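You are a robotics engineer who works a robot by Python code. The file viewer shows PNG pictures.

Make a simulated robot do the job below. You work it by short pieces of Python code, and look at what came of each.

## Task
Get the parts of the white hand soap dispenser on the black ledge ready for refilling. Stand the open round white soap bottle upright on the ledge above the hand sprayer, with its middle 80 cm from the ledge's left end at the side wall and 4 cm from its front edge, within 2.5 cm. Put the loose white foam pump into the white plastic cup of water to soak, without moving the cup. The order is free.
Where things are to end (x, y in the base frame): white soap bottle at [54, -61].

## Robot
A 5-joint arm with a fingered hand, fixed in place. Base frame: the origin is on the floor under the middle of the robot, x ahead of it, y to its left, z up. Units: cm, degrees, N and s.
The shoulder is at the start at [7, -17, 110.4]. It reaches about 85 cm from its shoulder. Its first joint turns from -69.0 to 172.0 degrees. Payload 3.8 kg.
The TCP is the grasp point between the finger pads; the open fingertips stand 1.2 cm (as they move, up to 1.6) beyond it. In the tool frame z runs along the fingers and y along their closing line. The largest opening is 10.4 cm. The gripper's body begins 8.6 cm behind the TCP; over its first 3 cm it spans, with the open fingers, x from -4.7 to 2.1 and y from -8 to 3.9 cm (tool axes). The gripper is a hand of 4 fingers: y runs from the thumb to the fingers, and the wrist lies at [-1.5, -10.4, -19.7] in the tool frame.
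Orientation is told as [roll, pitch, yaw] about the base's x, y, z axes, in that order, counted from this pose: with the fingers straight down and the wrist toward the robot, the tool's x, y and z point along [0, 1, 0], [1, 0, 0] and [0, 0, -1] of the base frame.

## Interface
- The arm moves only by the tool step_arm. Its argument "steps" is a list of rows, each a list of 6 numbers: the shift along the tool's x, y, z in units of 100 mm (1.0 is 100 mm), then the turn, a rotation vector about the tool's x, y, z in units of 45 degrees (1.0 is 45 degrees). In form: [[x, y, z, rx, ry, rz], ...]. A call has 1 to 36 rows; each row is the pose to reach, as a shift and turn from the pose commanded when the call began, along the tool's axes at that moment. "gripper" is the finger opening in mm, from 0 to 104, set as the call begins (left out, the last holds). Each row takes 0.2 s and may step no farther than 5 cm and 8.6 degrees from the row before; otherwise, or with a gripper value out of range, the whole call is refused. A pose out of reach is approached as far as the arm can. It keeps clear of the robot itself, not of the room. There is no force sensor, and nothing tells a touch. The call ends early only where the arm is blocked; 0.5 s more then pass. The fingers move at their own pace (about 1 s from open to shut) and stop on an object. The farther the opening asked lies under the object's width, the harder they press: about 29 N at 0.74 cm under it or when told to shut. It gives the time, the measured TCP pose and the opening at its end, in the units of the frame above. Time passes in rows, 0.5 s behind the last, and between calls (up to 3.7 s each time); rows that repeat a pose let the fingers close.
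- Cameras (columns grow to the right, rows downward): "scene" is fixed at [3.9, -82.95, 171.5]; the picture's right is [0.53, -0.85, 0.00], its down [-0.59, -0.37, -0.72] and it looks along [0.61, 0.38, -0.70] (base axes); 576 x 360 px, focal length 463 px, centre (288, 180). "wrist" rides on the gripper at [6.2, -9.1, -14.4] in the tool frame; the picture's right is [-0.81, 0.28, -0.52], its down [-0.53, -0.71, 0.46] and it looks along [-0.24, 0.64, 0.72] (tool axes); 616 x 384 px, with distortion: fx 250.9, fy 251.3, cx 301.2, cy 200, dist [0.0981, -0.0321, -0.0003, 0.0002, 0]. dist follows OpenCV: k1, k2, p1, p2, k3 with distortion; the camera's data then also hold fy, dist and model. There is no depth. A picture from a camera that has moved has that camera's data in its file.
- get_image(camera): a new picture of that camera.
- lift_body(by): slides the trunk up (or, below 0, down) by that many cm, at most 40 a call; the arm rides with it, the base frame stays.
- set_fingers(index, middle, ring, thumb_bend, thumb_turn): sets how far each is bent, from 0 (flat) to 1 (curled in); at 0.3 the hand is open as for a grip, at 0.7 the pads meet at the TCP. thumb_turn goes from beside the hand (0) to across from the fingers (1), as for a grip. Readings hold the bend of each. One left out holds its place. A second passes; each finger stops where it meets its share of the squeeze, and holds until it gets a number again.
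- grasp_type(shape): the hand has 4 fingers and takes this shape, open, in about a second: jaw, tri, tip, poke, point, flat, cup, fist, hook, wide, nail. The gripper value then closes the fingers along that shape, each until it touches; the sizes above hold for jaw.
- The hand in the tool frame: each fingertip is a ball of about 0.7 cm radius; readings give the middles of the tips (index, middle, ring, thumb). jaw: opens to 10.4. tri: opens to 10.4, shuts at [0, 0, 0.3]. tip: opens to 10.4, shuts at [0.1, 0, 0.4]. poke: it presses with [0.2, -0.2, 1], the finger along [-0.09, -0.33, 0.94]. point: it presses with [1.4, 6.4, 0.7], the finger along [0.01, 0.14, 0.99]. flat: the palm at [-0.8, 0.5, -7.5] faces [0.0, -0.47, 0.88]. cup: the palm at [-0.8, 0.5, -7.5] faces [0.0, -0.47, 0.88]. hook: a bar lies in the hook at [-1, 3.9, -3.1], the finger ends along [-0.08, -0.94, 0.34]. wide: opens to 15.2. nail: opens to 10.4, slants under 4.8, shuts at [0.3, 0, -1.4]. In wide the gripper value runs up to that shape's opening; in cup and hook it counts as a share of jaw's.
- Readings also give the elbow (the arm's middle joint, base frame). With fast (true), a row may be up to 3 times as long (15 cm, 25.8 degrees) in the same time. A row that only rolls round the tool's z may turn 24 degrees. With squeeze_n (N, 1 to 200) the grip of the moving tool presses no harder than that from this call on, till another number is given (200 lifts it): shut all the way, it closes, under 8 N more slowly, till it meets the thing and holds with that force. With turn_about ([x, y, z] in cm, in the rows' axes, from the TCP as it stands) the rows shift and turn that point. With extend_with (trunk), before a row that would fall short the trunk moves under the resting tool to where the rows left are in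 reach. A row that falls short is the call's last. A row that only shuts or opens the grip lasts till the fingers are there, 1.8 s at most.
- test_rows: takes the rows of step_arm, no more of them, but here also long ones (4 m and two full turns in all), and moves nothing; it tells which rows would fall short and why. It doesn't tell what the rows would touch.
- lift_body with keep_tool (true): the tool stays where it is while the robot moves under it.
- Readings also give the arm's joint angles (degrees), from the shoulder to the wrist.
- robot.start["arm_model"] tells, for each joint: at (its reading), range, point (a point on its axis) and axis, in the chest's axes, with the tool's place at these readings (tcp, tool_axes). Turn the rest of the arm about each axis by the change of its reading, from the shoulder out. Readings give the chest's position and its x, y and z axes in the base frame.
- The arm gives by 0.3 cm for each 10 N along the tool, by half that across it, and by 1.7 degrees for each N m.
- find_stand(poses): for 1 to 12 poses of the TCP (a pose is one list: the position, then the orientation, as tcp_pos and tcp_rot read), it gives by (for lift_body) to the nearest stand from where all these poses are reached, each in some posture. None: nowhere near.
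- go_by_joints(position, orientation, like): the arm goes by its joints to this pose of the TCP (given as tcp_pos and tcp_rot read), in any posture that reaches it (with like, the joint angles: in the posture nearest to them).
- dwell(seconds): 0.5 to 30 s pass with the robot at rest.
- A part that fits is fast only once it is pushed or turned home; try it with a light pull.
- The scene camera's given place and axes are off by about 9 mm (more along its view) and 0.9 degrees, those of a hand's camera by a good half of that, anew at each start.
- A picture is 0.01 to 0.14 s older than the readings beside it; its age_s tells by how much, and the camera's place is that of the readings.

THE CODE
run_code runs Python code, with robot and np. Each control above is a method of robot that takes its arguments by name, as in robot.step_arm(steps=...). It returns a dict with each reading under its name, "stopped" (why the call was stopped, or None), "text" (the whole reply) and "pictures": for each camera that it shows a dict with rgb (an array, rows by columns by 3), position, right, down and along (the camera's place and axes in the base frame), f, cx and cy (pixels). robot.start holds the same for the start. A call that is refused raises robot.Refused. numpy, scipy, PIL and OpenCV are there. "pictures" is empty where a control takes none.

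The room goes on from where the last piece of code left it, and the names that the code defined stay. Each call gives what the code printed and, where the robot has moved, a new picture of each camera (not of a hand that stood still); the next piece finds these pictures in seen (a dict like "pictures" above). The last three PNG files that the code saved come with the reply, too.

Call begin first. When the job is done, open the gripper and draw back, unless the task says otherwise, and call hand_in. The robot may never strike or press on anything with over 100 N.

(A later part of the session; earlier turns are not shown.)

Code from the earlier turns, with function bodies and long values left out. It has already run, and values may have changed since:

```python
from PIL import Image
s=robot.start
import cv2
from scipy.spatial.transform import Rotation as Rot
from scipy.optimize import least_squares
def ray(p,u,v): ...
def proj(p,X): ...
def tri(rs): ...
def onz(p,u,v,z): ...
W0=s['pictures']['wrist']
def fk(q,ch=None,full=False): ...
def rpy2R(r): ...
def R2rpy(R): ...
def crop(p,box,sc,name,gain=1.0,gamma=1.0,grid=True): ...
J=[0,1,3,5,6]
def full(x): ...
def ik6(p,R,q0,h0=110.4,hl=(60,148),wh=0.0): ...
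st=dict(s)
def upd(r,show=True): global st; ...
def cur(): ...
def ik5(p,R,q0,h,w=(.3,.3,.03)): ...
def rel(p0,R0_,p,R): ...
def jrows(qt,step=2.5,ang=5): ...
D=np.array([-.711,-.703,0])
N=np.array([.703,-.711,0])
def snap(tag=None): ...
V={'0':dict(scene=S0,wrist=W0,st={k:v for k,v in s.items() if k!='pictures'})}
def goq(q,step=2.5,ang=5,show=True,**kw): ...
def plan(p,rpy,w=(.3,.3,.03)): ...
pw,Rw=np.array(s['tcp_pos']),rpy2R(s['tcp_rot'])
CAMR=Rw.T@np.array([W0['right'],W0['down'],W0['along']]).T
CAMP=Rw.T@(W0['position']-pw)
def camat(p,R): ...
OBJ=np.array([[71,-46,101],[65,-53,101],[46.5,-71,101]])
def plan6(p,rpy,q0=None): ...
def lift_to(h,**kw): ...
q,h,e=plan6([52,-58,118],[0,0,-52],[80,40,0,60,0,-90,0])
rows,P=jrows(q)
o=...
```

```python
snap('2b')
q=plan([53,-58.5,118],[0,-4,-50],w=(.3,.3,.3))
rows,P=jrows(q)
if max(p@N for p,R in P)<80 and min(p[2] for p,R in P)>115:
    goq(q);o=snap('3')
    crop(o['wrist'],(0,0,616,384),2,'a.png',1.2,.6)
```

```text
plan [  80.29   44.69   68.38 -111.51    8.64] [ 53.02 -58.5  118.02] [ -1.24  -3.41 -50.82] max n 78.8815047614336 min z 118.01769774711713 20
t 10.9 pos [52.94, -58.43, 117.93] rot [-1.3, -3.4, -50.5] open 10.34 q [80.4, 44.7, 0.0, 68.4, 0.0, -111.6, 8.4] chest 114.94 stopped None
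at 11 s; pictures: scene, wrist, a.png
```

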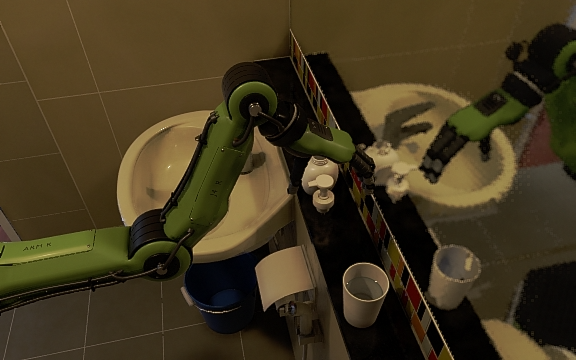

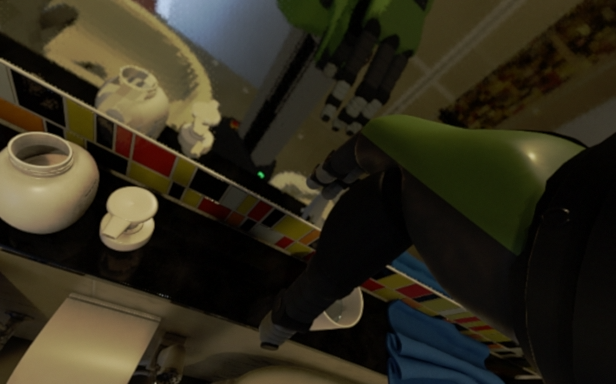

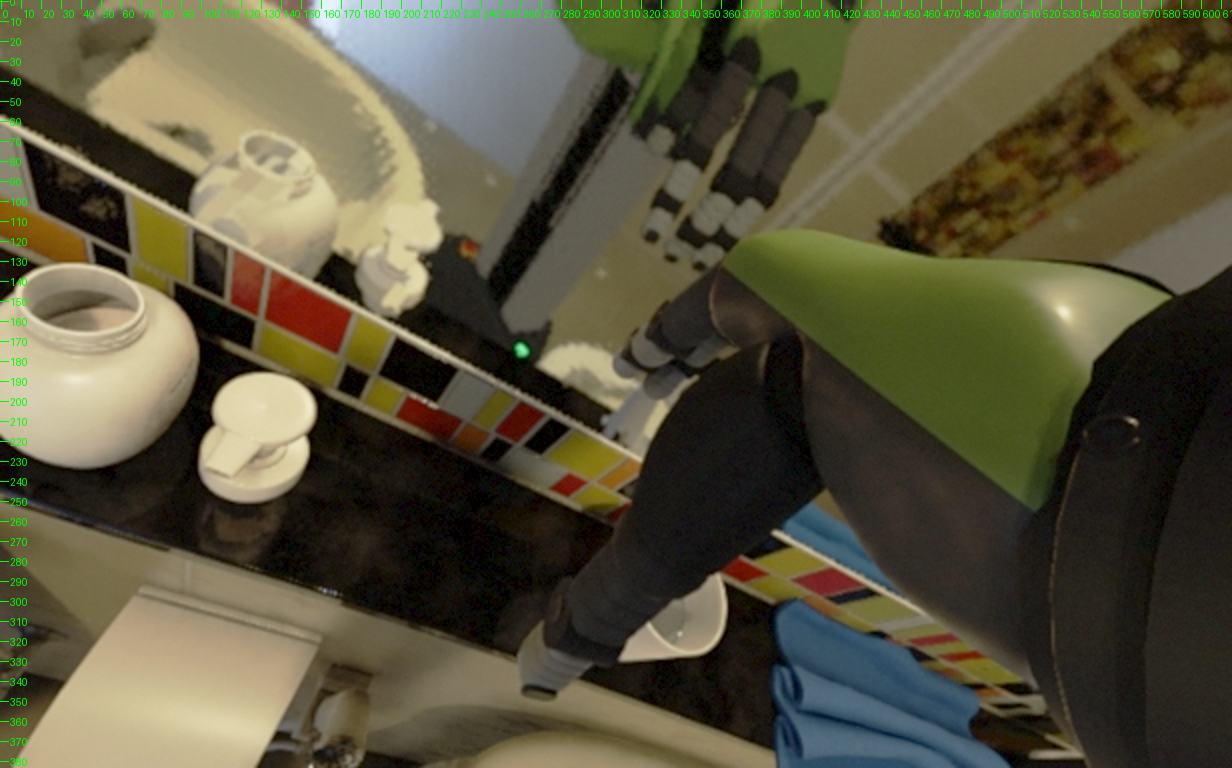

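```python
q=plan([35,-75,118],[0,-2,-75],w=(.3,.3,.1))
rows,P=jrows(q)
if max(p@N for p,R in P)<80.5 and min(p[2] for p,R in P)>115:
    goq(q);o=snap('4')
    crop(o['wrist'],(0,0,616,384),2,'a.png',1.2,.6)
```

```text
plan [  82.84   66.64   57.02 -105.58   10.56] [ 35. -75. 118.] [  0.05  -2.07 -74.71] max n 79.6038508408275 min z 117.99843134658019 11
t 14.4 pos [34.97, -74.92, 117.91] rot [0.1, -2.1, -74.9] open 10.34 q [82.6, 66.7, 0.0, 57.1, 0.0, -105.6, 10.9] chest 114.94 stopped None
at 14 s; pictures: scene, wrist, a.png
```

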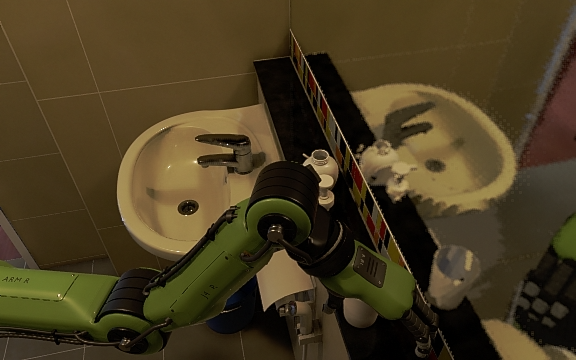

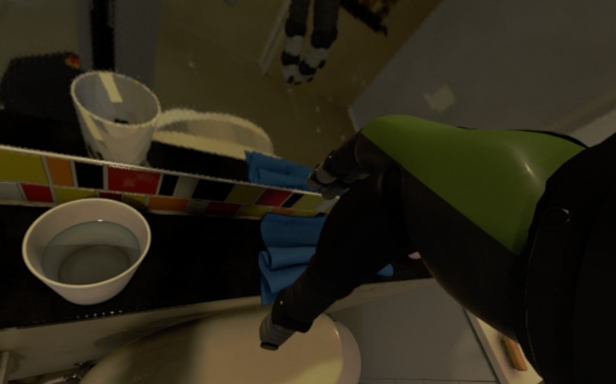

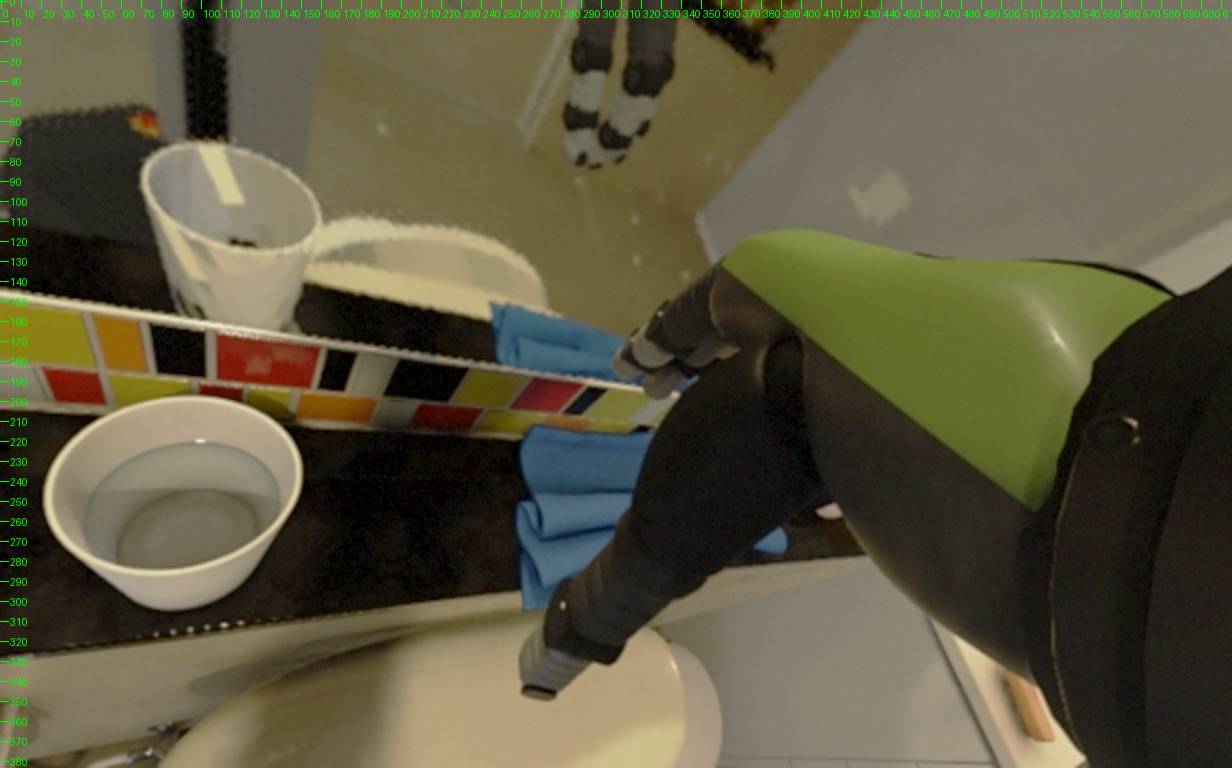

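```python
crop(V['1']['wrist'],(200,130,310,250),8,'a.png',1.0,.8)
crop(V['2']['wrist'],(260,100,340,195),10,'b.png',1.0,.8)
crop(V['3']['wrist'],(0,120,170,270),7,'c.png',1.0,.8)
```

```text
at 14 s; pictures: a.png, b.png, c.png
```

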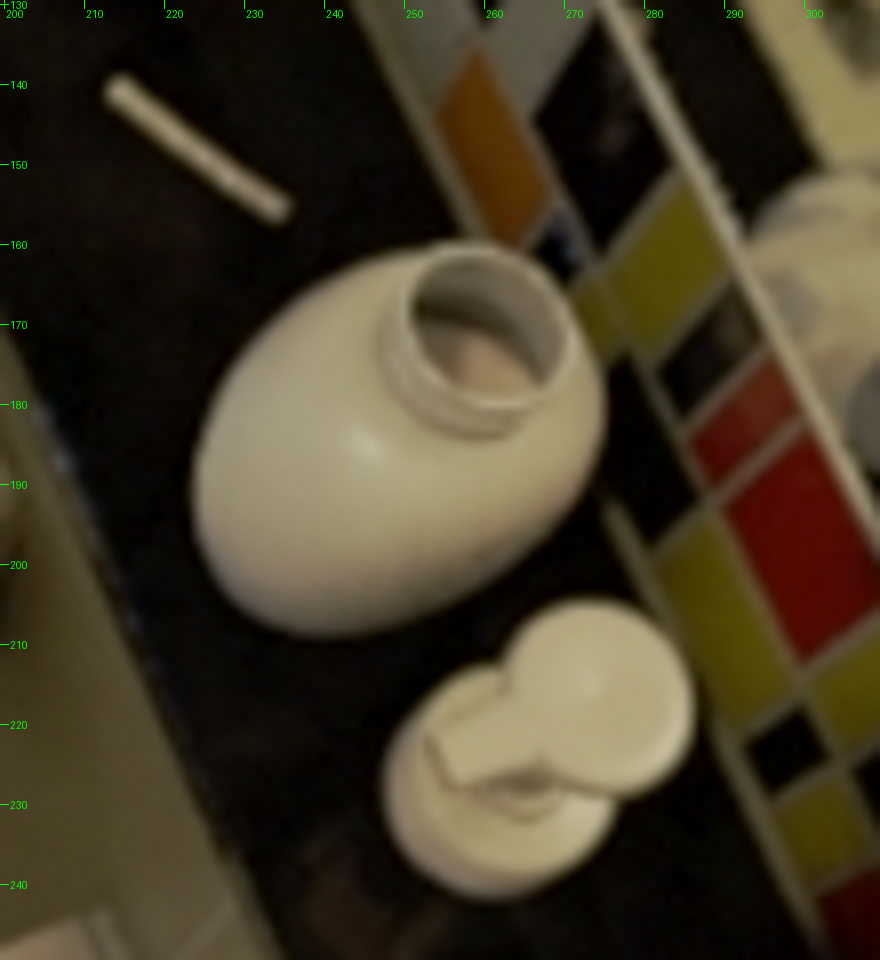

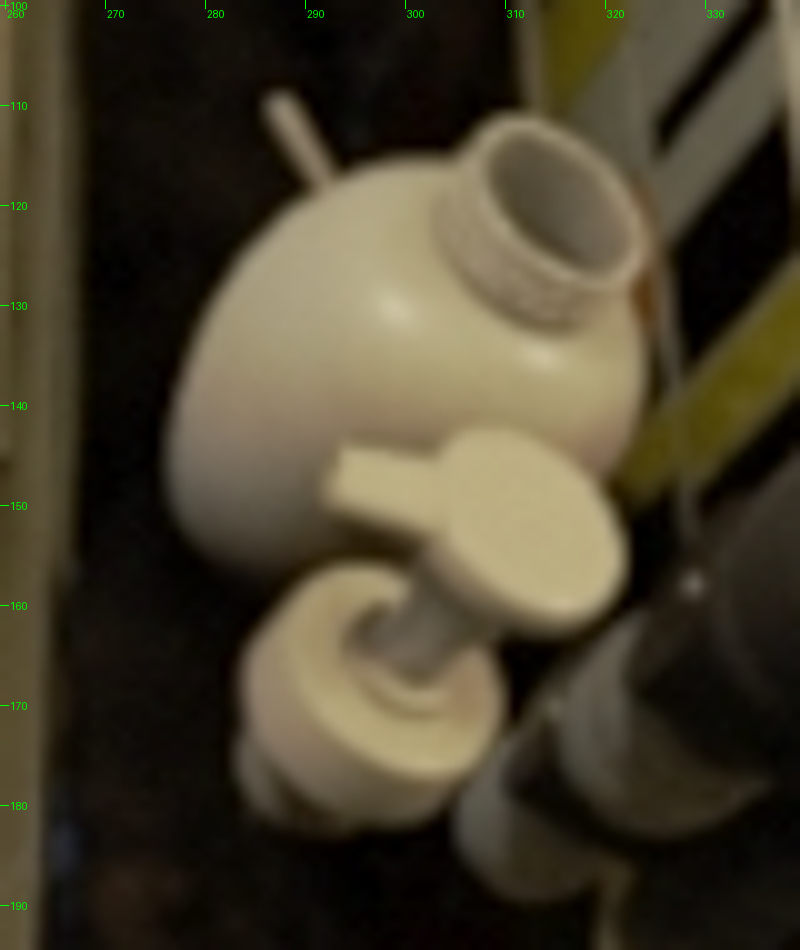

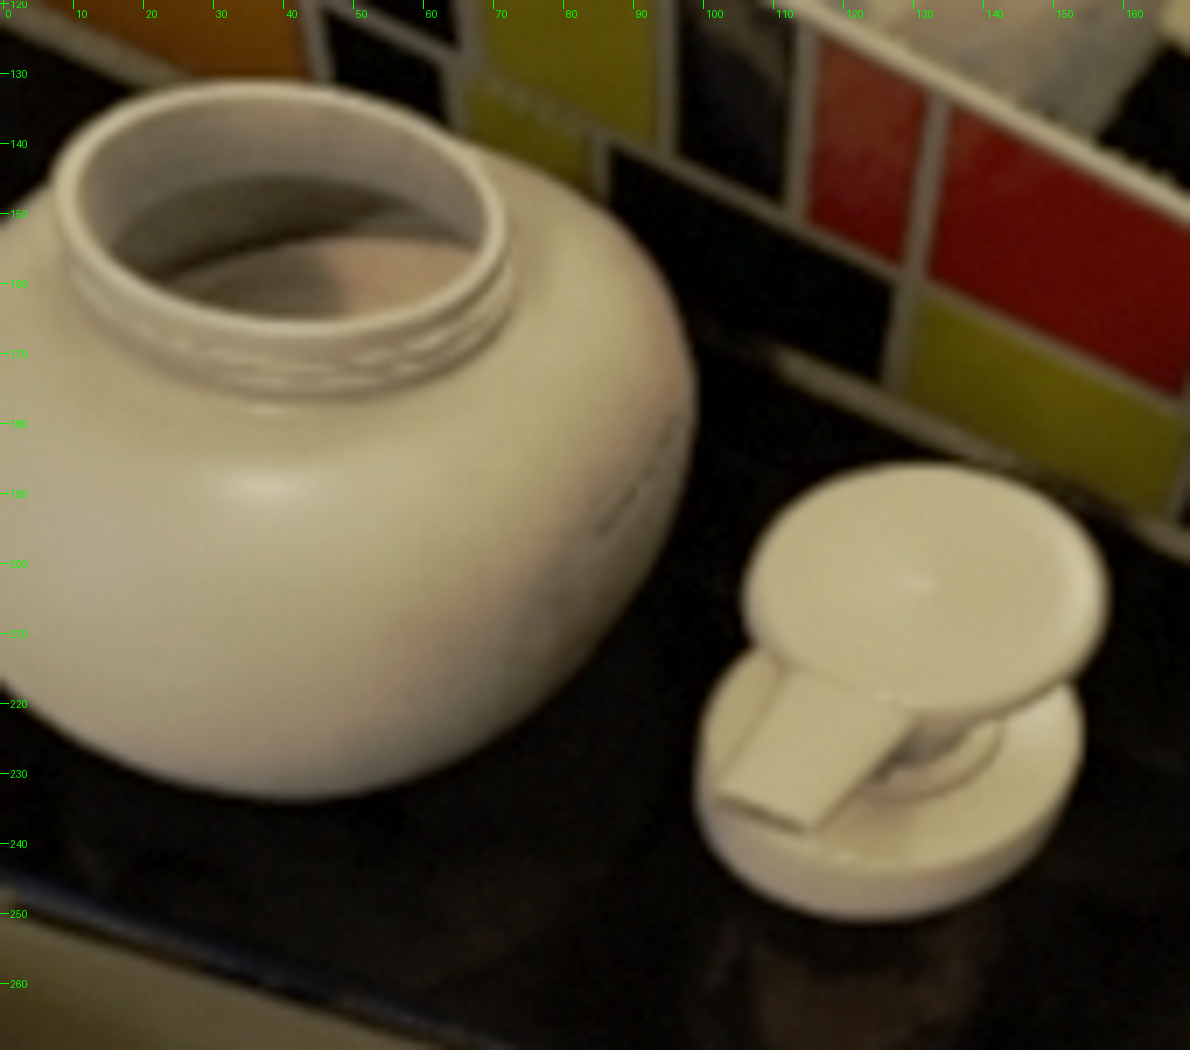

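```python
def px(box,sc,pts): return [(box[0]+x/sc-.5,box[1]+y/sc-.5) for x,y in pts]
CIR=[ # name, view, cam, pts
('brim','1','wrist',px((200,130),8,[(400,305),(470,241),(545,280),(580,345),(550,395),(495,408),(430,375)])),
('head','1','wrist',px((200,130),8,[(590,597),(505,680),(695,705),(620,798),(660,625),(530,620)])),
('brim','2','wrist',px((260,100),10,[(515,114),(470,160),(490,220),(550,275),(605,290),(645,240),(600,155)])),
('head','2','wrist',px((260,100),10,[(490,427),(437,470),(470,565),(560,622),(625,560),(580,465)])),
('brim','3','wrist',px((0,120),7,[(53,190),(130,105),(260,81),(420,120),(506,220),(440,305),(300,337),(140,295)])),
('head','3','wrist',px((0,120),7,[(742,595),(800,497),(925,463),(1050,500),(1108,595),(1050,685),(940,715)])),
('brim','0','scene',px((280,130),10,[(314,252),(345,205),(405,193),(465,210),(494,250),(465,288),(405,301),(345,290)])),
('head','0','scene',px((280,130),10,[(357,505),(385,458),(445,442),(510,462),(537,510),(505,560),(450,573)])),
('cup','0','scene',px((310,240),8,[(260,320),(310,215),(430,177),(560,225),(636,350),(585,455),(470,495),(330,440)])),
('cup','4','wrist',px((0,0),2,[(44,497),(90,425),(195,395),(275,420),(303,475),(260,545),(165,575),(80,550)])),
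('cup','2','wrist',px((0,0),2,[(707,650),(690,694),(660,709),(625,690),(697,598)])),
('cup','1','wrist',px((0,0),2,[(705,701),(672,725),(745,730)])),
]
PTS=[('stick','1','wrist',px((200,130),8,[(112,85)])[0]),('stick','2','wrist',px((260,100),10,[(275,95)])[0]),('stick','0','scene',px((280,130),10,[(228,237)])[0]),('stick','0','wrist',px((0,0),2.5,[(663,616)])[0]),
('n1','1','wrist',px((200,130),8,[(428,738)])[0]),('n2','1','wrist',px((200,130),8,[(458,785)])[0]),
('n1','2','wrist',px((260,100),10,[(345,445)])[0]),('n2','2','wrist',px((260,100),10,[(328,495)])[0]),
('n1','3','wrist',px((0,120),7,[(718,788)])[0]),('n2','3','wrist',px((0,120),7,[(810,825)])[0]),
('n1','0','scene',px((280,130),10,[(280,522)])[0]),('n2','0','scene',px((280,130),10,[(288,568)])[0]),
('tj','1','wrist',px((200,130),8,[(716,505)])[0]),('tj','3','wrist',px((0,120),7,[(910,277)])[0]),
('FL','0','scene',px((0,0),3,[(760,183)])[0]),('FL','0','wrist',px((0,0),2.5,[(460,197)])[0]),('FL','2b','wrist',(265,8.5)),
('TT','0','scene',px((0,0),3,[(871,88)])[0]),('TT','0','wrist',px((0,0),2.5,[(600,147)])[0]),
('drain','0','scene',px((0,0),3,[(565,622)])[0]),('drain','0','wrist',px((0,0),2.5,[(181,668)])[0]),
('sc','0','scene',px((0,0),3,[(886,582)])[0]),('sc','0','wrist',px((0,0),2.5,[(616,718)])[0]),('sc','1','wrist',px((0,0),2,[(402,382)])[0]),
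]
CAL={'scene':np.zeros(6),'wrist':np.zeros(6)}
def cal(p,c,x=None):
    x=CAL[c] if x is None else x
    Rc=np.array([p['right'],p['down'],p['along']]).T
    R2=Rc@Rot.from_rotvec(np.radians(x[3:])).as_matrix()
    return dict(p,position=np.array(p['position'])+Rc@x[:3],right=R2[:,0],down=R2[:,1],along=R2[:,2])
TH=np.linspace(0,2*np.pi,181)
def circ(c,r): return np.stack([c[0]+r*np.cos(TH),c[1]+r*np.sin(TH),np.full_like(TH,c[2])],1)
def polyd(P,u):
    a=P[:-1];b=P[1:];ab=b-a;t=np.clip(((u-a)*ab).sum(1)/(ab*ab).sum(1),0,1)
    e=u-(a+t[:,None]*ab);i=np.argmin((e*e).sum(1))
    return (ab[i,0]*e[i,1]-ab[i,1]*e[i,0])/np.linalg.norm(ab[i])
C={'brim':[70,-47,106,1.9],'head':[64.8,-53,106,1.9],'cup':[46.5,-71,106,4]}
def ba():
    global C,PP
    cn=list(C);pn=sorted(set(p[0] for p in PTS))
    x0=np.r_[CAL['scene'],CAL['wrist'],np.concatenate([C[k] for k in cn]),np.concatenate([tri([ray(V[v][c],*u) for n,v,c,u in PTS if n==k])[0] for k in pn])]
    def f(x):
        xc={'scene':x[:6],'wrist':x[6:12]};r=[]
        for n,v,c,us in CIR:
            i=12+4*cn.index(n);P=proj(cal(V[v][c],c,xc[c]),circ(x[i:i+3],x[i+3]))
            r+=[polyd(P,np.array(u))/.7 for u in us]
        for n,v,c,u in PTS:
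            i=12+4*len(cn)+3*pn.index(n);r+=list((proj(cal(V[v][c],c,xc[c]),x[i:i+3])[0]-u)/.7)
        return np.r_[r,x[:3]/[.5,.5,.8],x[3:6]/.55,x[6:9]/[.3,.3,.45],x[9:12]/.35]
    r=least_squares(f,x0,loss='soft_l1');x=r.x
    CAL['scene']=x[:6];CAL['wrist']=x[6:12]
    C={k:x[12+4*i:16+4*i] for i,k in enumerate(cn)}
    PP={k:x[12+4*len(cn)+3*i:][:3] for i,k in enumerate(pn)}
    print('rms',np.sqrt(np.mean(r.fun**2)),'max',abs(r.fun).max());print(CAL);print(C);print(PP)
ba()
```

```text
rms 0.6486017780524186 max 2.9698487748790825
{'scene': array([-0.19, -0.6 ,  0.55, -0.22, -0.66,  0.27]), 'wrist': array([ 0.15,  0.33, -0.18, -0.31, -0.15,  0.43])}
{'brim': array([ 69.92, -47.65, 107.01,   1.8 ]), 'head': array([ 63.75, -52.18, 106.86,   1.88]), 'cup': array([ 46.75, -69.47, 106.95,   3.77])}
{'FL': array([108.48,  -2.03,  96.63]), 'TT': array([116.05, -10.85, 106.32]), 'drain': array([65.  , -7.57, 71.88]), 'n1': array([ 61.68, -49.52, 106.73]), 'n2': array([ 61.02, -50.21, 106.57]), 'sc': array([ 70.95, -40.42,  90.  ]), 'stick': array([ 77.76, -38.64,  97.53]), 'tj': array([ 71.75, -54.51, 102.22])}
at 14 s; pictures: none, as the robot has not moved
```

```python
from PIL import ImageDraw
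def overlay(p,c,lines,box,sc,name,gain=1.2,gamma=.6):
    im=crop(p,box,sc,None,gain,gamma);d=ImageDraw.Draw(im);pc=cal(p,c)
    for L in lines:
        L=np.array(L);z=(L-pc['position'])@pc['along'];xy=np.stack([(L-pc['position'])@pc['right'],(L-pc['position'])@pc['down']],1)/z[:,None]
        ok=(z>1)&(np.linalg.norm(xy,axis=1)<1.6)
        U=(proj(pc,L[ok])-np.array(box[:2])+.5)*sc if ok.any() else []
        for u in U: d.ellipse([u[0]-1,u[1]-1,u[0]+1,u[1]+1],fill=(255,0,255))
    if name: im.save(name)
    return im
from scipy.ndimage import map_coordinates,gaussian_filter
def lineL(ang,off,z,s0=-80,s1=50,n=131):
    a=np.radians(ang);n_=np.array([np.cos(a),np.sin(a),0]);d_=np.array([np.sin(a),-np.cos(a),0])
    return n_*off+np.outer(np.linspace(s0,s1,n),d_)+[0,0,z]
print(PP['FL']@N,PP['TT']@N,PP['tj']@N,PP['FL']@D)
Ls=[lineL(-45,77.9,97),lineL(-45,89.4,97),lineL(-45,89.4,106.4)]
overlay(V['3']['wrist'],'wrist',Ls,(0,0,616,384),2,'a.png')
overlay(V['4']['wrist'],'wrist',Ls,(0,100,450,384),3,'b.png')
overlay(V['2']['wrist'],'wrist',Ls,(180,0,450,384),3,'c.png')
```

```text
77.70313763902588 89.29830586588976 89.19750227925255 -75.70585456801723
at 14 s; pictures: a.png, b.png, c.png
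```

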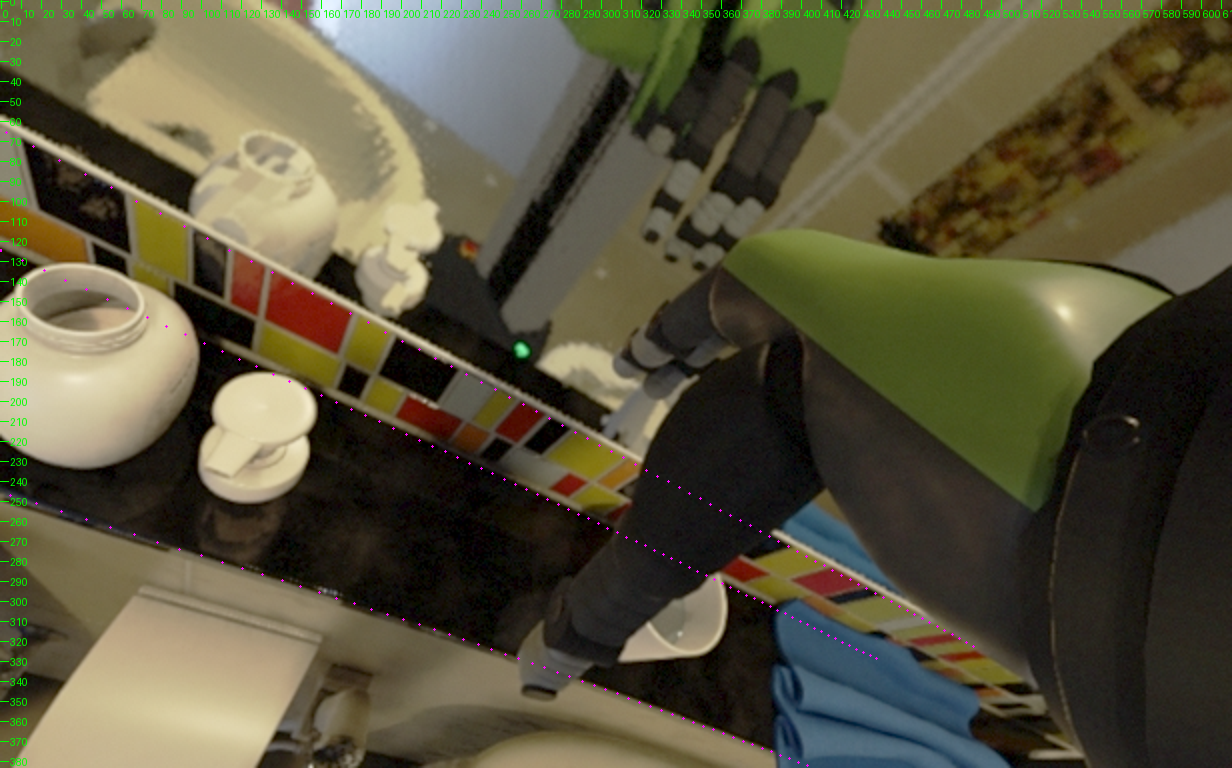

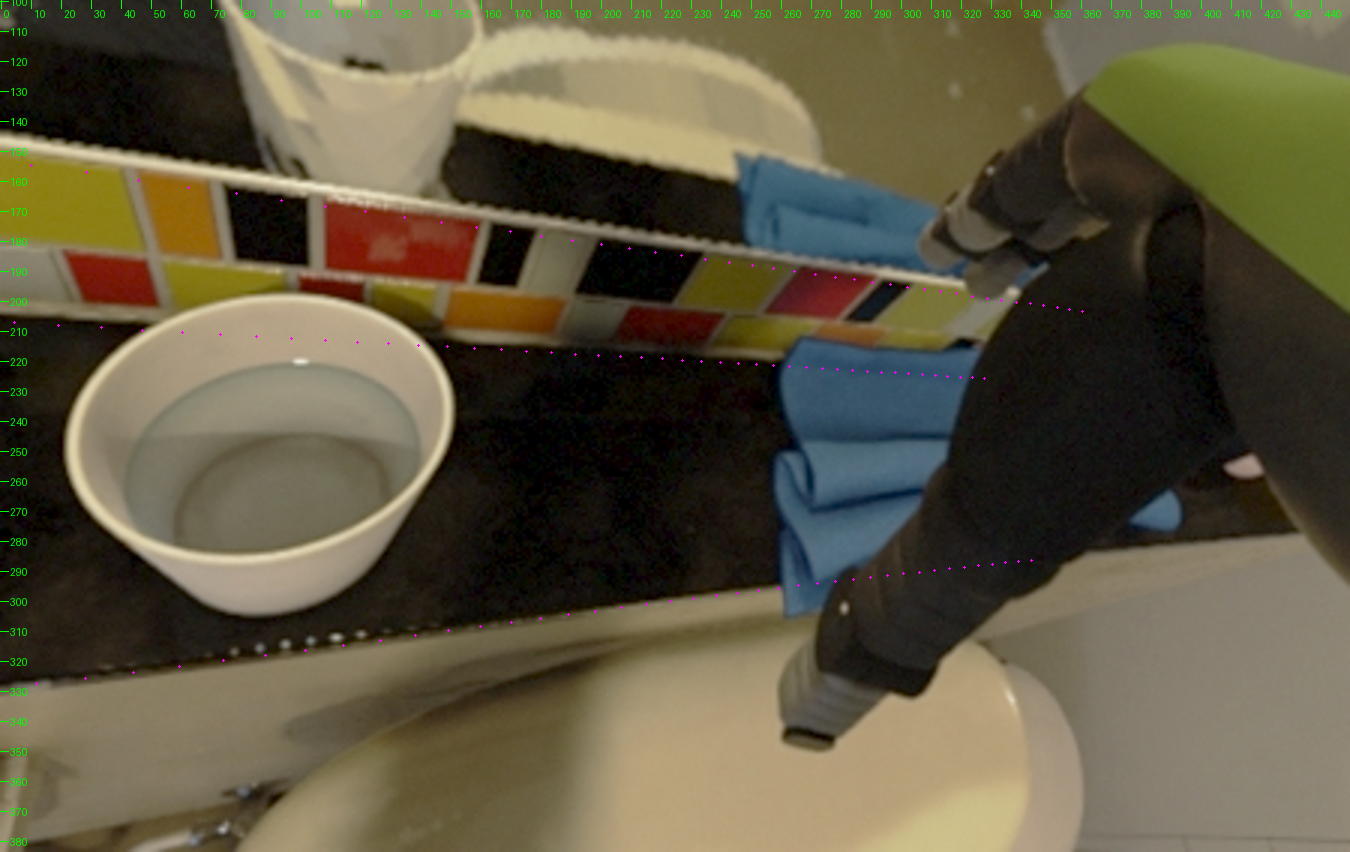

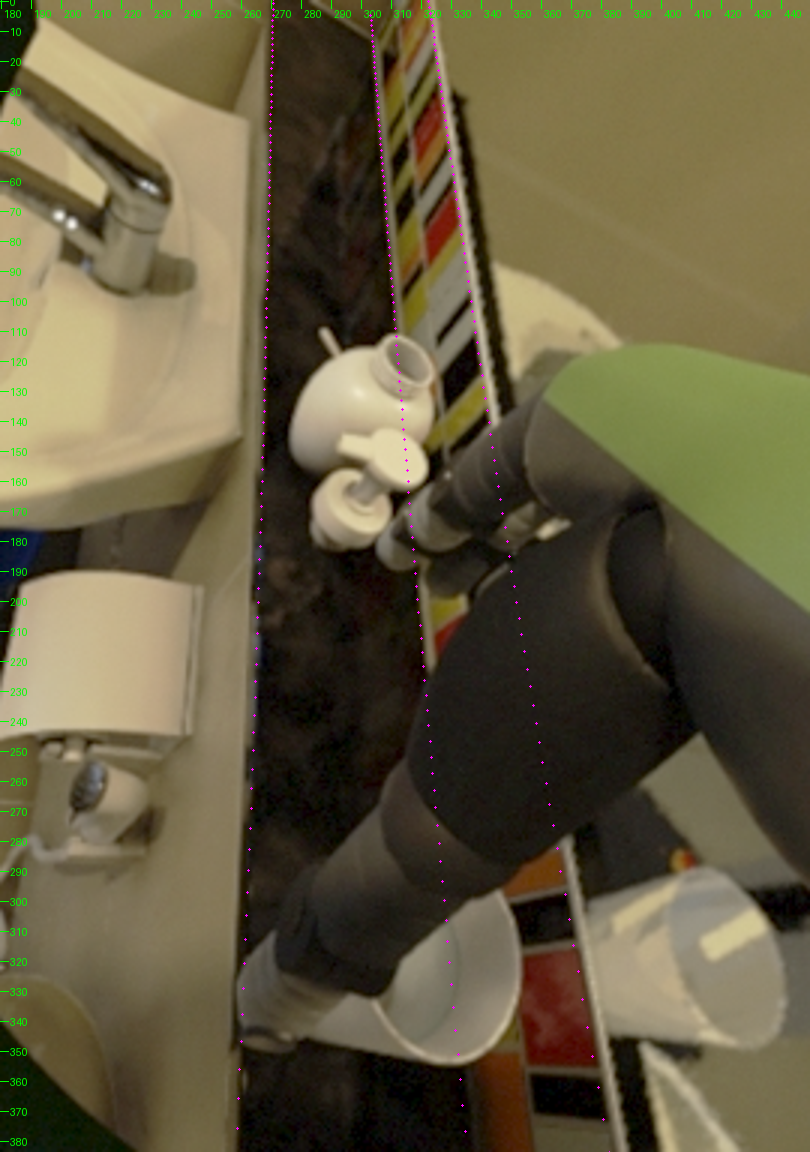

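```python
N=np.array([1,-1,0])/2**.5;D=np.array([-1,-1,0])/2**.5
def grip(mm,n=1,**kw):
    r=upd(robot.step_arm(steps=[[0]*6]*n,gripper=mm,**kw),False);print('grip',mm,'open',r['opening'],r['bend'],r['fingertips'],r['stopped']);return r
q=plan([53,-57,118],[0,-6,-45],w=(.3,.3,.3))
rows,P=jrows(q)
assert max(p@N for p,R in P)<80.5 and min(p[2] for p,R in P)>115
goq(q);snap('5')
ims=[]
for shape in ('jaw','tip','tri'):
    r=upd(robot.grasp_type(shape=shape),False);print(shape,r['opening'],r['bend'],r['fingertips'])
    for mm in (60,37):
        grip(mm)
    o=snap('h'+shape)
    ims.append(crop(o['scene'],(240,60,460,260),3,None,1.2,.6))
    crop(o['wrist'],(100,0,500,384),2,shape+'.png',1.2,.6) if shape!='jaw' else None
W=Image.new('RGB',(660*3,600))
for i,im in enumerate(ims): W.paste(im,(660*i,0))
W.save('a.png')
```

```text
plan [  77.98   43.83   73.32 -113.      6.29] [ 53.12 -57.05 118.05] [ -4.12  -5.09 -47.54] max n 79.21381440047274 min z 117.93444045821785 11
t 17.3 pos [53.19, -56.9, 117.74] rot [-4.2, -5.3, -47.8] open 10.34 q [77.4, 43.8, 0.0, 73.8, 0.0, -112.9, 6.8] chest 114.94 stopped None
jaw 10.34 [0.3, 0.3, 0.3, 0.3, 0.97] [[0.58, 5.76, 0.27], [-1.15, 5.87, 0.37], [-2.78, 5.92, 0.06], [0.04, -5.91, 0.23]]
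grip 60 open 5.92 [0.47, 0.47, 0.47, 0.48, 1.0] [[0.65, 3.73, 0.35], [-1.1, 3.67, 0.37], [-2.68, 3.8, 0.02], [-0.03, -3.77, 0.26]] None
grip 37 open 3.5 [0.56, 0.55, 0.56, 0.56, 1.0] [[0.66, 2.6, 0.36], [-1.08, 2.58, 0.55], [-2.73, 2.57, 0.06], [0.05, -2.63, 0.32]] None
tip 10.38 [0.3, 0.91, 0.92, 0.33, 0.97] [[0.07, 5.76, 0.15], [-0.85, -0.45, -4.4], [-2.61, -0.7, -5.17], [0.02, -5.91, 0.18]]
grip 60 open 5.77 [0.47, 0.93, 0.95, 0.48, 1.0] [[0.0, 3.61, 0.45], [-0.83, -0.42, -4.61], [-2.53, -0.7, -5.47], [-0.02, -3.84, 0.31]] None
grip 37 open 3.46 [0.55, 0.93, 0.95, 0.57, 1.0] [[0.03, 2.62, 0.41], [-0.83, -0.42, -4.61], [-2.53, -0.7, -5.47], [-0.02, -2.58, 0.37]] None
tri 10.11 [0.32, 0.34, 0.95, 0.3, 0.98] [[0.76, 5.59, 0.36], [-0.96, 5.38, 0.44], [-2.53, -0.7, -5.47], [0.03, -5.88, 0.24]]
grip 60 open 5.94 [0.47, 0.47, 0.95, 0.48, 1.0] [[0.95, 3.74, 0.39], [-0.82, 3.81, 0.42], [-2.53, -0.7, -5.47], [-0.04, -3.84, 0.3]] None
grip 37 open 3.74 [0.56, 0.56, 0.95, 0.55, 1.0] [[0.86, 2.54, 0.38], [-0.9, 2.56, 0.37], [-2.53, -0.7, -5.47], [0.04, -2.58, 0.21]] None
at 29 s; pictures: scene, wrist, tip.png, tri.png, a.png
```

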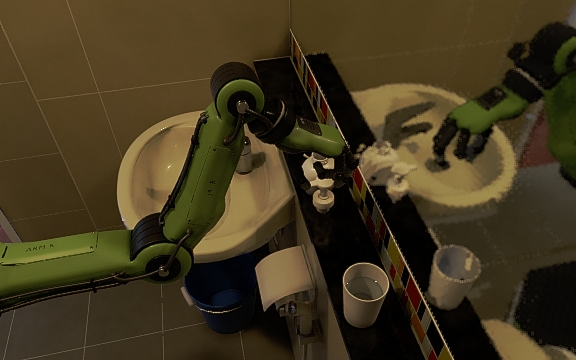

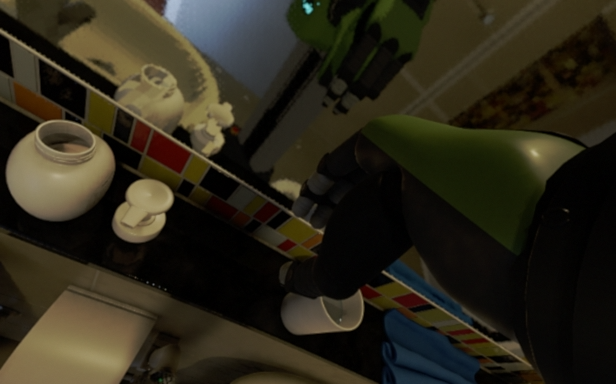

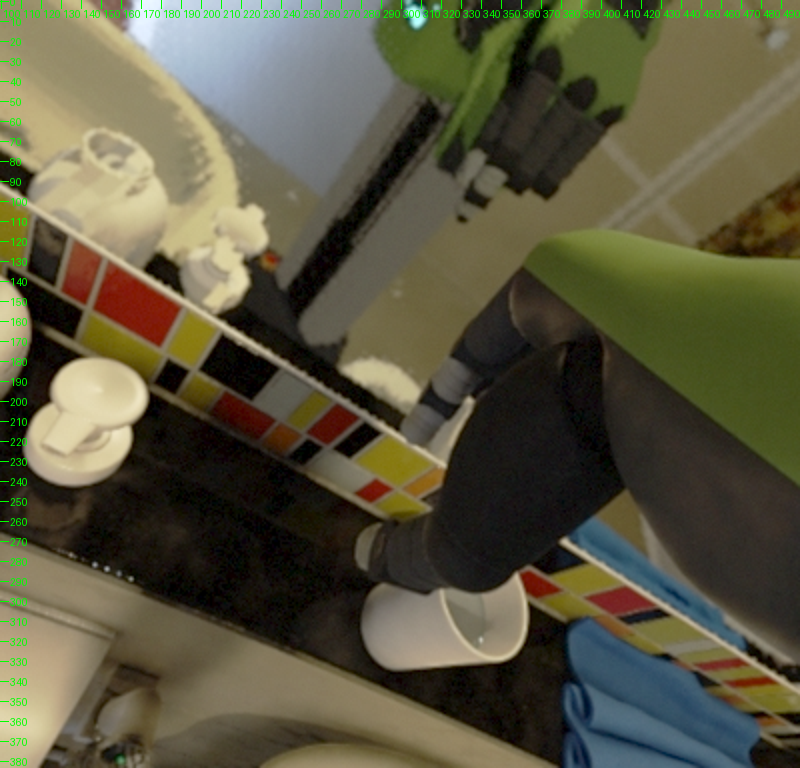

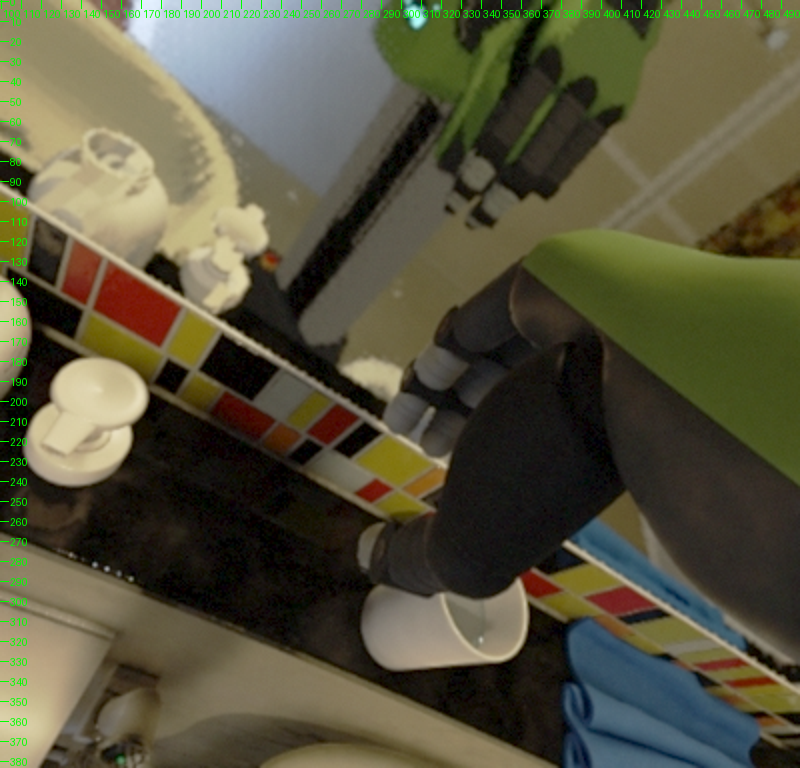

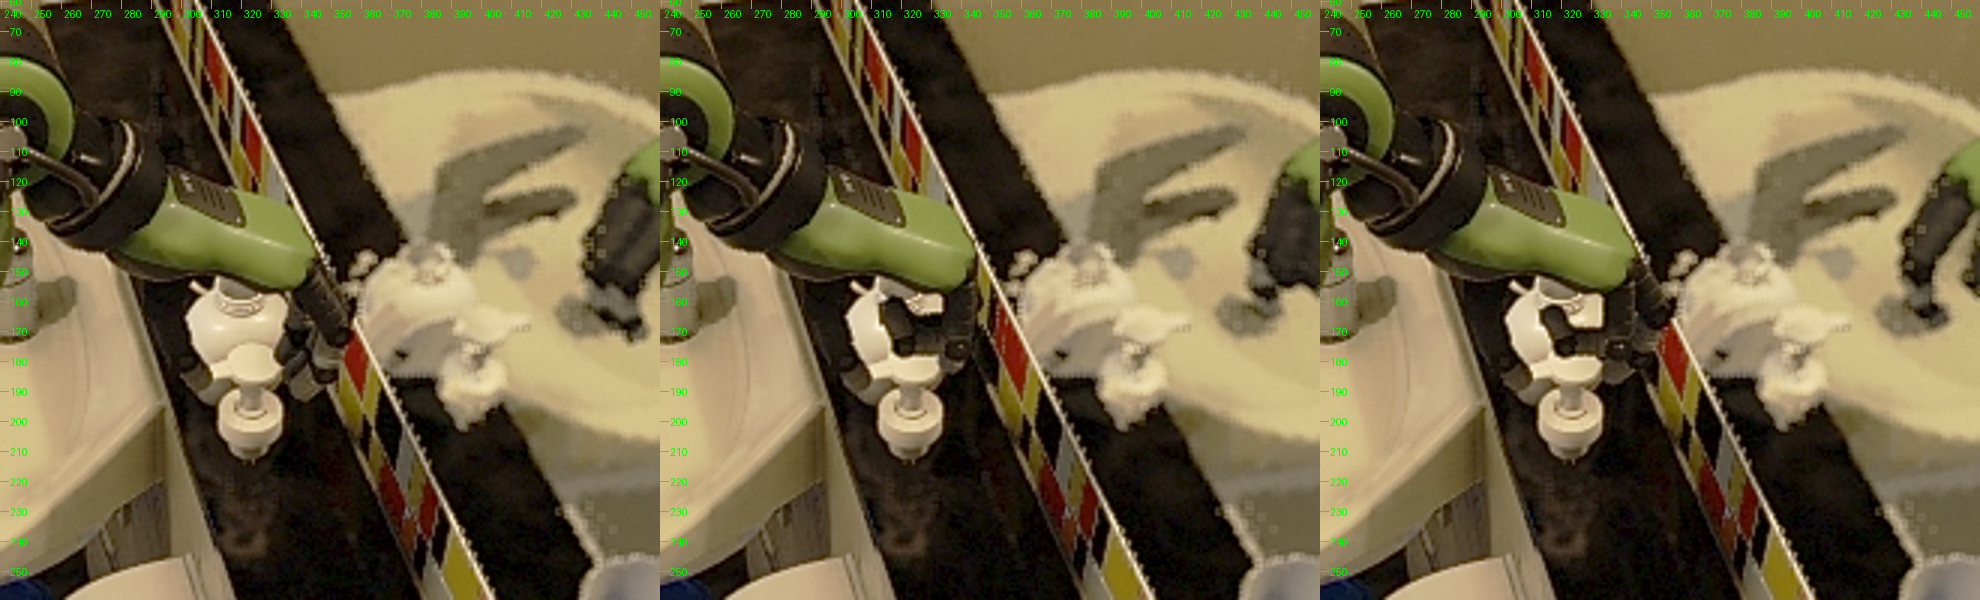

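```python
def L(d,n,z): return D*d+N*n+np.array([0,0,z])
def toL(p): p=np.array(p);return np.stack([p@D,p@N,p[...,2]],-1)
for k in C: print(k,toL(C[k][:3]))
print('paper',toL(tri([ray(cal(V['0']['scene'],'scene'),943/3,862/3),ray(cal(V['1']['wrist'],'wrist'),466/2,594/2),ray(cal(V['3']['wrist'],'wrist'),321/2,635/2)])[0]))
OBJ=np.array([C['brim'][:3],C['head'][:3],C['cup'][:3]])
for p in (L(0,73,108),L(2,75,108)):
  for pitch in (-20,-30,-40,-50):
    for seed in ([50,45,0,100,0,-90,30],[20,55,0,90,0,-30,50]):
        q,t,Rr=ik5(p,rpy2R([0,pitch,-45]),seed,114.94,w=(.1,.3,.1))
        _,_,pts=fk(q,np.array([0,0,114.94]),True);cm=camat(t,Rr)
        print(pitch,q[J],toL(t),R2rpy(Rr),'cam',toL(cm['position']),'elb',toL(pts[3]),proj(cm,OBJ[:2]).round().tolist())
```

```text
brim [-15.75  83.13 107.01]
head [ -8.18  81.98 106.86]
cup [ 16.07  82.18 106.95]
paper [ 0.39 78.53 82.42]
-20 [  39.97   49.36  111.66 -108.24   35.14] [ -0.02  73.   108.  ] [ -5.67 -25.4  -53.44] cam [ -9.75  60.35 116.41] elb [13.6  46.79 99.91] [[121.0, 73.0], [213.0, 144.0]]
-20 [  39.97   49.36  111.66 -108.24   35.14] [ -0.02  73.   108.  ] [ -5.67 -25.4  -53.44] cam [ -9.75  60.35 116.41] elb [13.6  46.79 99.91] [[121.0, 73.0], [213.0, 144.0]]
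-30 [  31.06   54.52  117.52 -100.12   43.4 ] [ -0.02  73.   108.  ] [ -4.6  -34.2  -51.22] cam [ -9.13  58.76 114.29] elb [17.6  45.46 99.6 ] [[123.0, 94.0], [209.0, 158.0]]
-30 [  31.06   54.52  117.52 -100.12   43.4 ] [ -0.02  73.   108.  ] [ -4.6  -34.2  -51.22] cam [ -9.13  58.76 114.29] elb [17.6  45.46 99.6 ] [[123.0, 94.0], [209.0, 158.0]]
-40 [ 19.38  63.63 121.97 -89.79  56.82] [ -0.01  73.   108.  ] [ -3.18 -42.7  -47.83] cam [ -7.96  57.34 112.12] elb [ 23.03  43.95 101.71] [[128.0, 117.0], [208.0, 173.0]]
-40 [ 19.38  63.63 121.97 -89.79  56.82] [ -0.01  73.   108.  ] [ -3.18 -42.7  -47.83] cam [ -7.96  57.34 112.12] elb [ 23.03  43.95 101.71] [[128.0, 117.0], [208.0, 173.0]]
-50 [ -6.42  92.33 124.39 -78.84  96.14] [  0.  73. 108.] [ -0.03 -50.06 -44.45] cam [ -6.23  56.23 110.28] elb [ 28.84  43.1  116.  ] [[135.0, 143.0], [209.0, 191.0]]
-50 [ -6.42  92.33 124.39 -78.84  96.14] [  0.  73. 108.] [ -0.03 -50.06 -44.45] cam [ -6.23  56.23 110.28] elb [ 28.84  43.1  116.  ] [[135.0, 143.0], [209.0, 191.0]]
-20 [  39.31   51.79  107.86 -104.73   36.14] [  1.97  75.01 108.  ] [ -6.58 -26.4  -55.22] cam [ -8.37  62.61 116.06] elb [ 14.87  46.82 100.58] [[59.0, 49.0], [179.0, 136.0]]
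-20 [  39.31   51.79  107.86 -104.73   36.14] [  1.97  75.01 108.  ] [ -6.58 -26.4  -55.22] cam [ -8.37  62.61 116.06] elb [ 14.87  46.82 100.58] [[59.0, 49.0], [179.0, 136.0]]
-30 [ 29.77  57.36 113.8  -96.62  45.15] [  1.98  75.   108.  ] [ -5.71 -35.32 -52.73] cam [ -7.77  61.01 113.88] elb [ 19.01  45.39 100.53] [[67.0, 68.0], [178.0, 148.0]]
-30 [ 29.77  57.36 113.8  -96.62  45.15] [  1.98  75.   108.  ] [ -5.71 -35.32 -52.73] cam [ -7.77  61.01 113.88] elb [ 19.01  45.39 100.53] [[67.0, 68.0], [178.0, 148.0]]
-40 [ 16.83  67.55 118.26 -86.19  60.25] [  1.99  75.   108.  ] [ -4.58 -43.93 -48.75] cam [ -6.55  59.54 111.64] elb [ 24.57  43.77 103.4 ] [[80.0, 91.0], [179.0, 161.0]]
-40 [ 16.83  67.55 118.26 -86.19  60.25] [  1.99  75.   108.  ] [ -4.58 -43.93 -48.75] cam [ -6.55  59.54 111.64] elb [ 24.57  43.77 103.4 ] [[80.0, 91.0], [179.0, 161.0]]
-50 [ -5.21  90.8  120.29 -78.13  94.21] [  1.99  75.   108.  ] [ -0.31 -50.1  -47.67] cam [ -5.24  58.63 110.24] elb [ 28.93  43.04 115.16] [[85.0, 119.0], [178.0, 177.0]]
-50 [ -5.21  90.8  120.29 -78.13  94.21] [  1.99  75.   108.  ] [ -0.31 -50.1  -47.67] cam [ -5.24  58.63 110.24] elb [ 28.93  43.04 115.16] [[85.0, 119.0], [178.0, 177.0]]
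at 29 s; pictures: none, as the robot has not moved
```

```python
q,t,Rr=ik5(L(0,72,105),rpy2R([0,-42,-45]),[20,63,0,122,0,-90,57],st['chest position'][2],w=(.1,.3,.1))
rows,P=jrows(q);print(q[J],toL(t),R2rpy(Rr),len(rows));print(toL(np.array([p for p,R in P]))[::2])
tr=robot.test_rows(steps=rows)['text'];print(tr)
if 'every row' in tr:
    goq(q);o=snap('6')
    crop(o['wrist'],(60,80,300,330),5,'a.png',1.0,.7)
```

```text
[  7.16  71.52 124.7  -84.85  71.01] [ -0.01  72.   105.  ] [ -2.   -43.69 -45.93] 16
[[  2.64  77.87 117.84]
 [  4.7   78.83 115.43]
 [  6.34  79.3  113.65]
 [  7.32  79.33 112.36]
 [  7.47  78.95 111.35]
 [  6.72  78.11 110.35]
 [  5.1   76.76 109.09]
 [  2.76  74.75 107.35]
 [ -0.03  71.95 105.  ]]
every row is in reach
fingertips at the last pose, as now bent (base frame): [[52.9, -51.7, 106.6], [51.6, -53.0, 106.7], [46.0, -49.3, 108.7], [49.5, -49.5, 103.2]]
t 32.6 pos [50.6, -50.6, 104.88] rot [-1.9, -43.9, -45.8] open 3.75 q [6.0, 72.7, 0.0, 125.4, 0.0, -85.1, 72.6] chest 114.94 stopped None
at 33 s; pictures: scene, wrist, a.png
```

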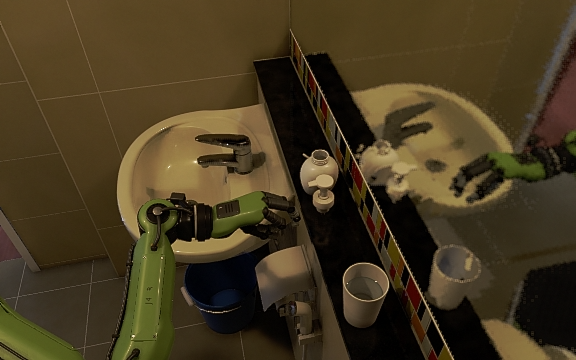

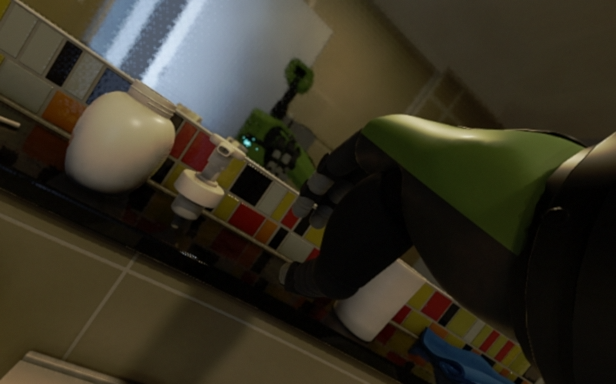

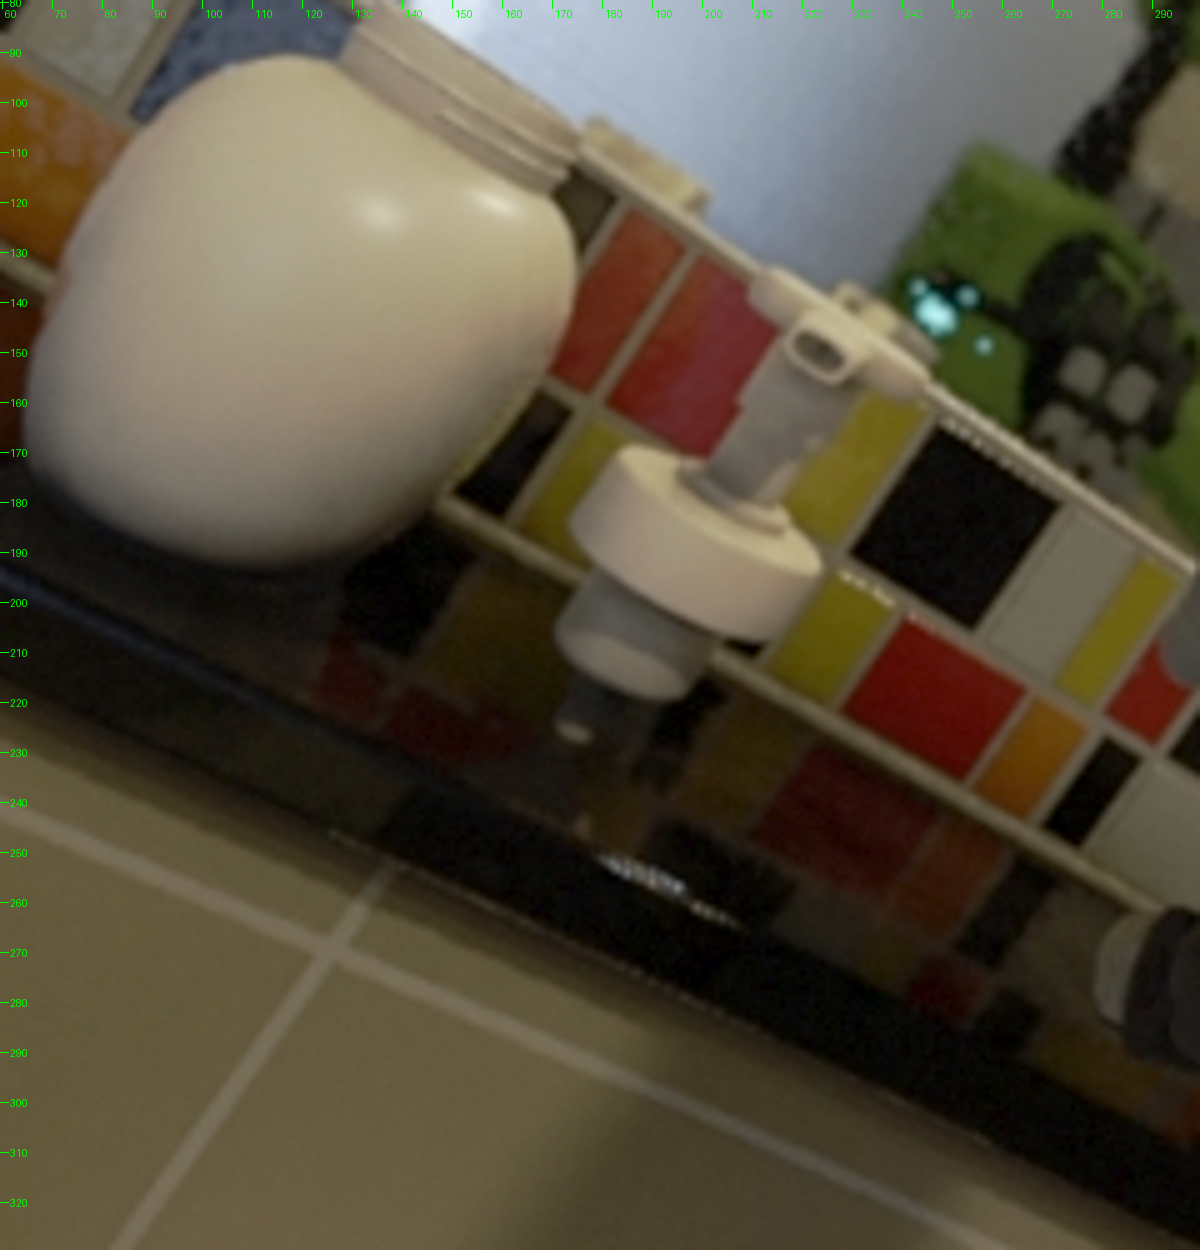

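```python
def rect(p,c,org,ax,ay,xr,yr,ppc=70,name=None,gain=1.2,gamma=.65):
    pc=cal(p,c)
    xs=np.arange(xr[0],xr[1],1/ppc);ys=np.arange(yr[1],yr[0],-1/ppc)
    X,Y=np.meshgrid(xs,ys);Pw=org+X.reshape(-1,1)*ax+Y.reshape(-1,1)*ay
    U=proj(pc,Pw).astype(np.float32)
    a=cv2.remap(p['rgb'],U[:,0].reshape(X.shape),U[:,1].reshape(X.shape),cv2.INTER_CUBIC)
    a=(np.clip((a/255*gain)**gamma,0,1)*255).astype(np.uint8)
    im=Image.fromarray(a);d=ImageDraw.Draw(im)
    for x in range(int(np.ceil(xr[0])),int(xr[1])+1):
        d.text(((x-xr[0])*ppc+2,2),str(x),fill=(0,255,0))
        for y in range(int(np.ceil(yr[0])),int(yr[1])+1):
            u,v=(x-xr[0])*ppc,(yr[1]-y)*ppc;d.line([(u-3,v),(u+3,v)],fill=(0,255,0));d.line([(u,v-3),(u,v+3)],fill=(0,255,0))
    for y in range(int(np.ceil(yr[0])),int(yr[1])+1): d.text((2,(yr[1]-y)*ppc+2),str(y),fill=(0,255,0))
    if name: im.save(name)
    return im
Z=np.array([0,0,1.])
print(toL(cal(V['6']['wrist'],'wrist')['position']))
rect(V['6']['wrist'],'wrist',L(0,82,0),D,Z,(-13,-3),(94,109),70,'a.png',1.5,.55)
rect(V['6']['wrist'],'wrist',L(0,83.1,0),D,Z,(-21,-10),(94,109),70,'b.png')
```

```text
[ -6.69  55.18 108.52]
at 33 s; pictures: a.png, b.png
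```

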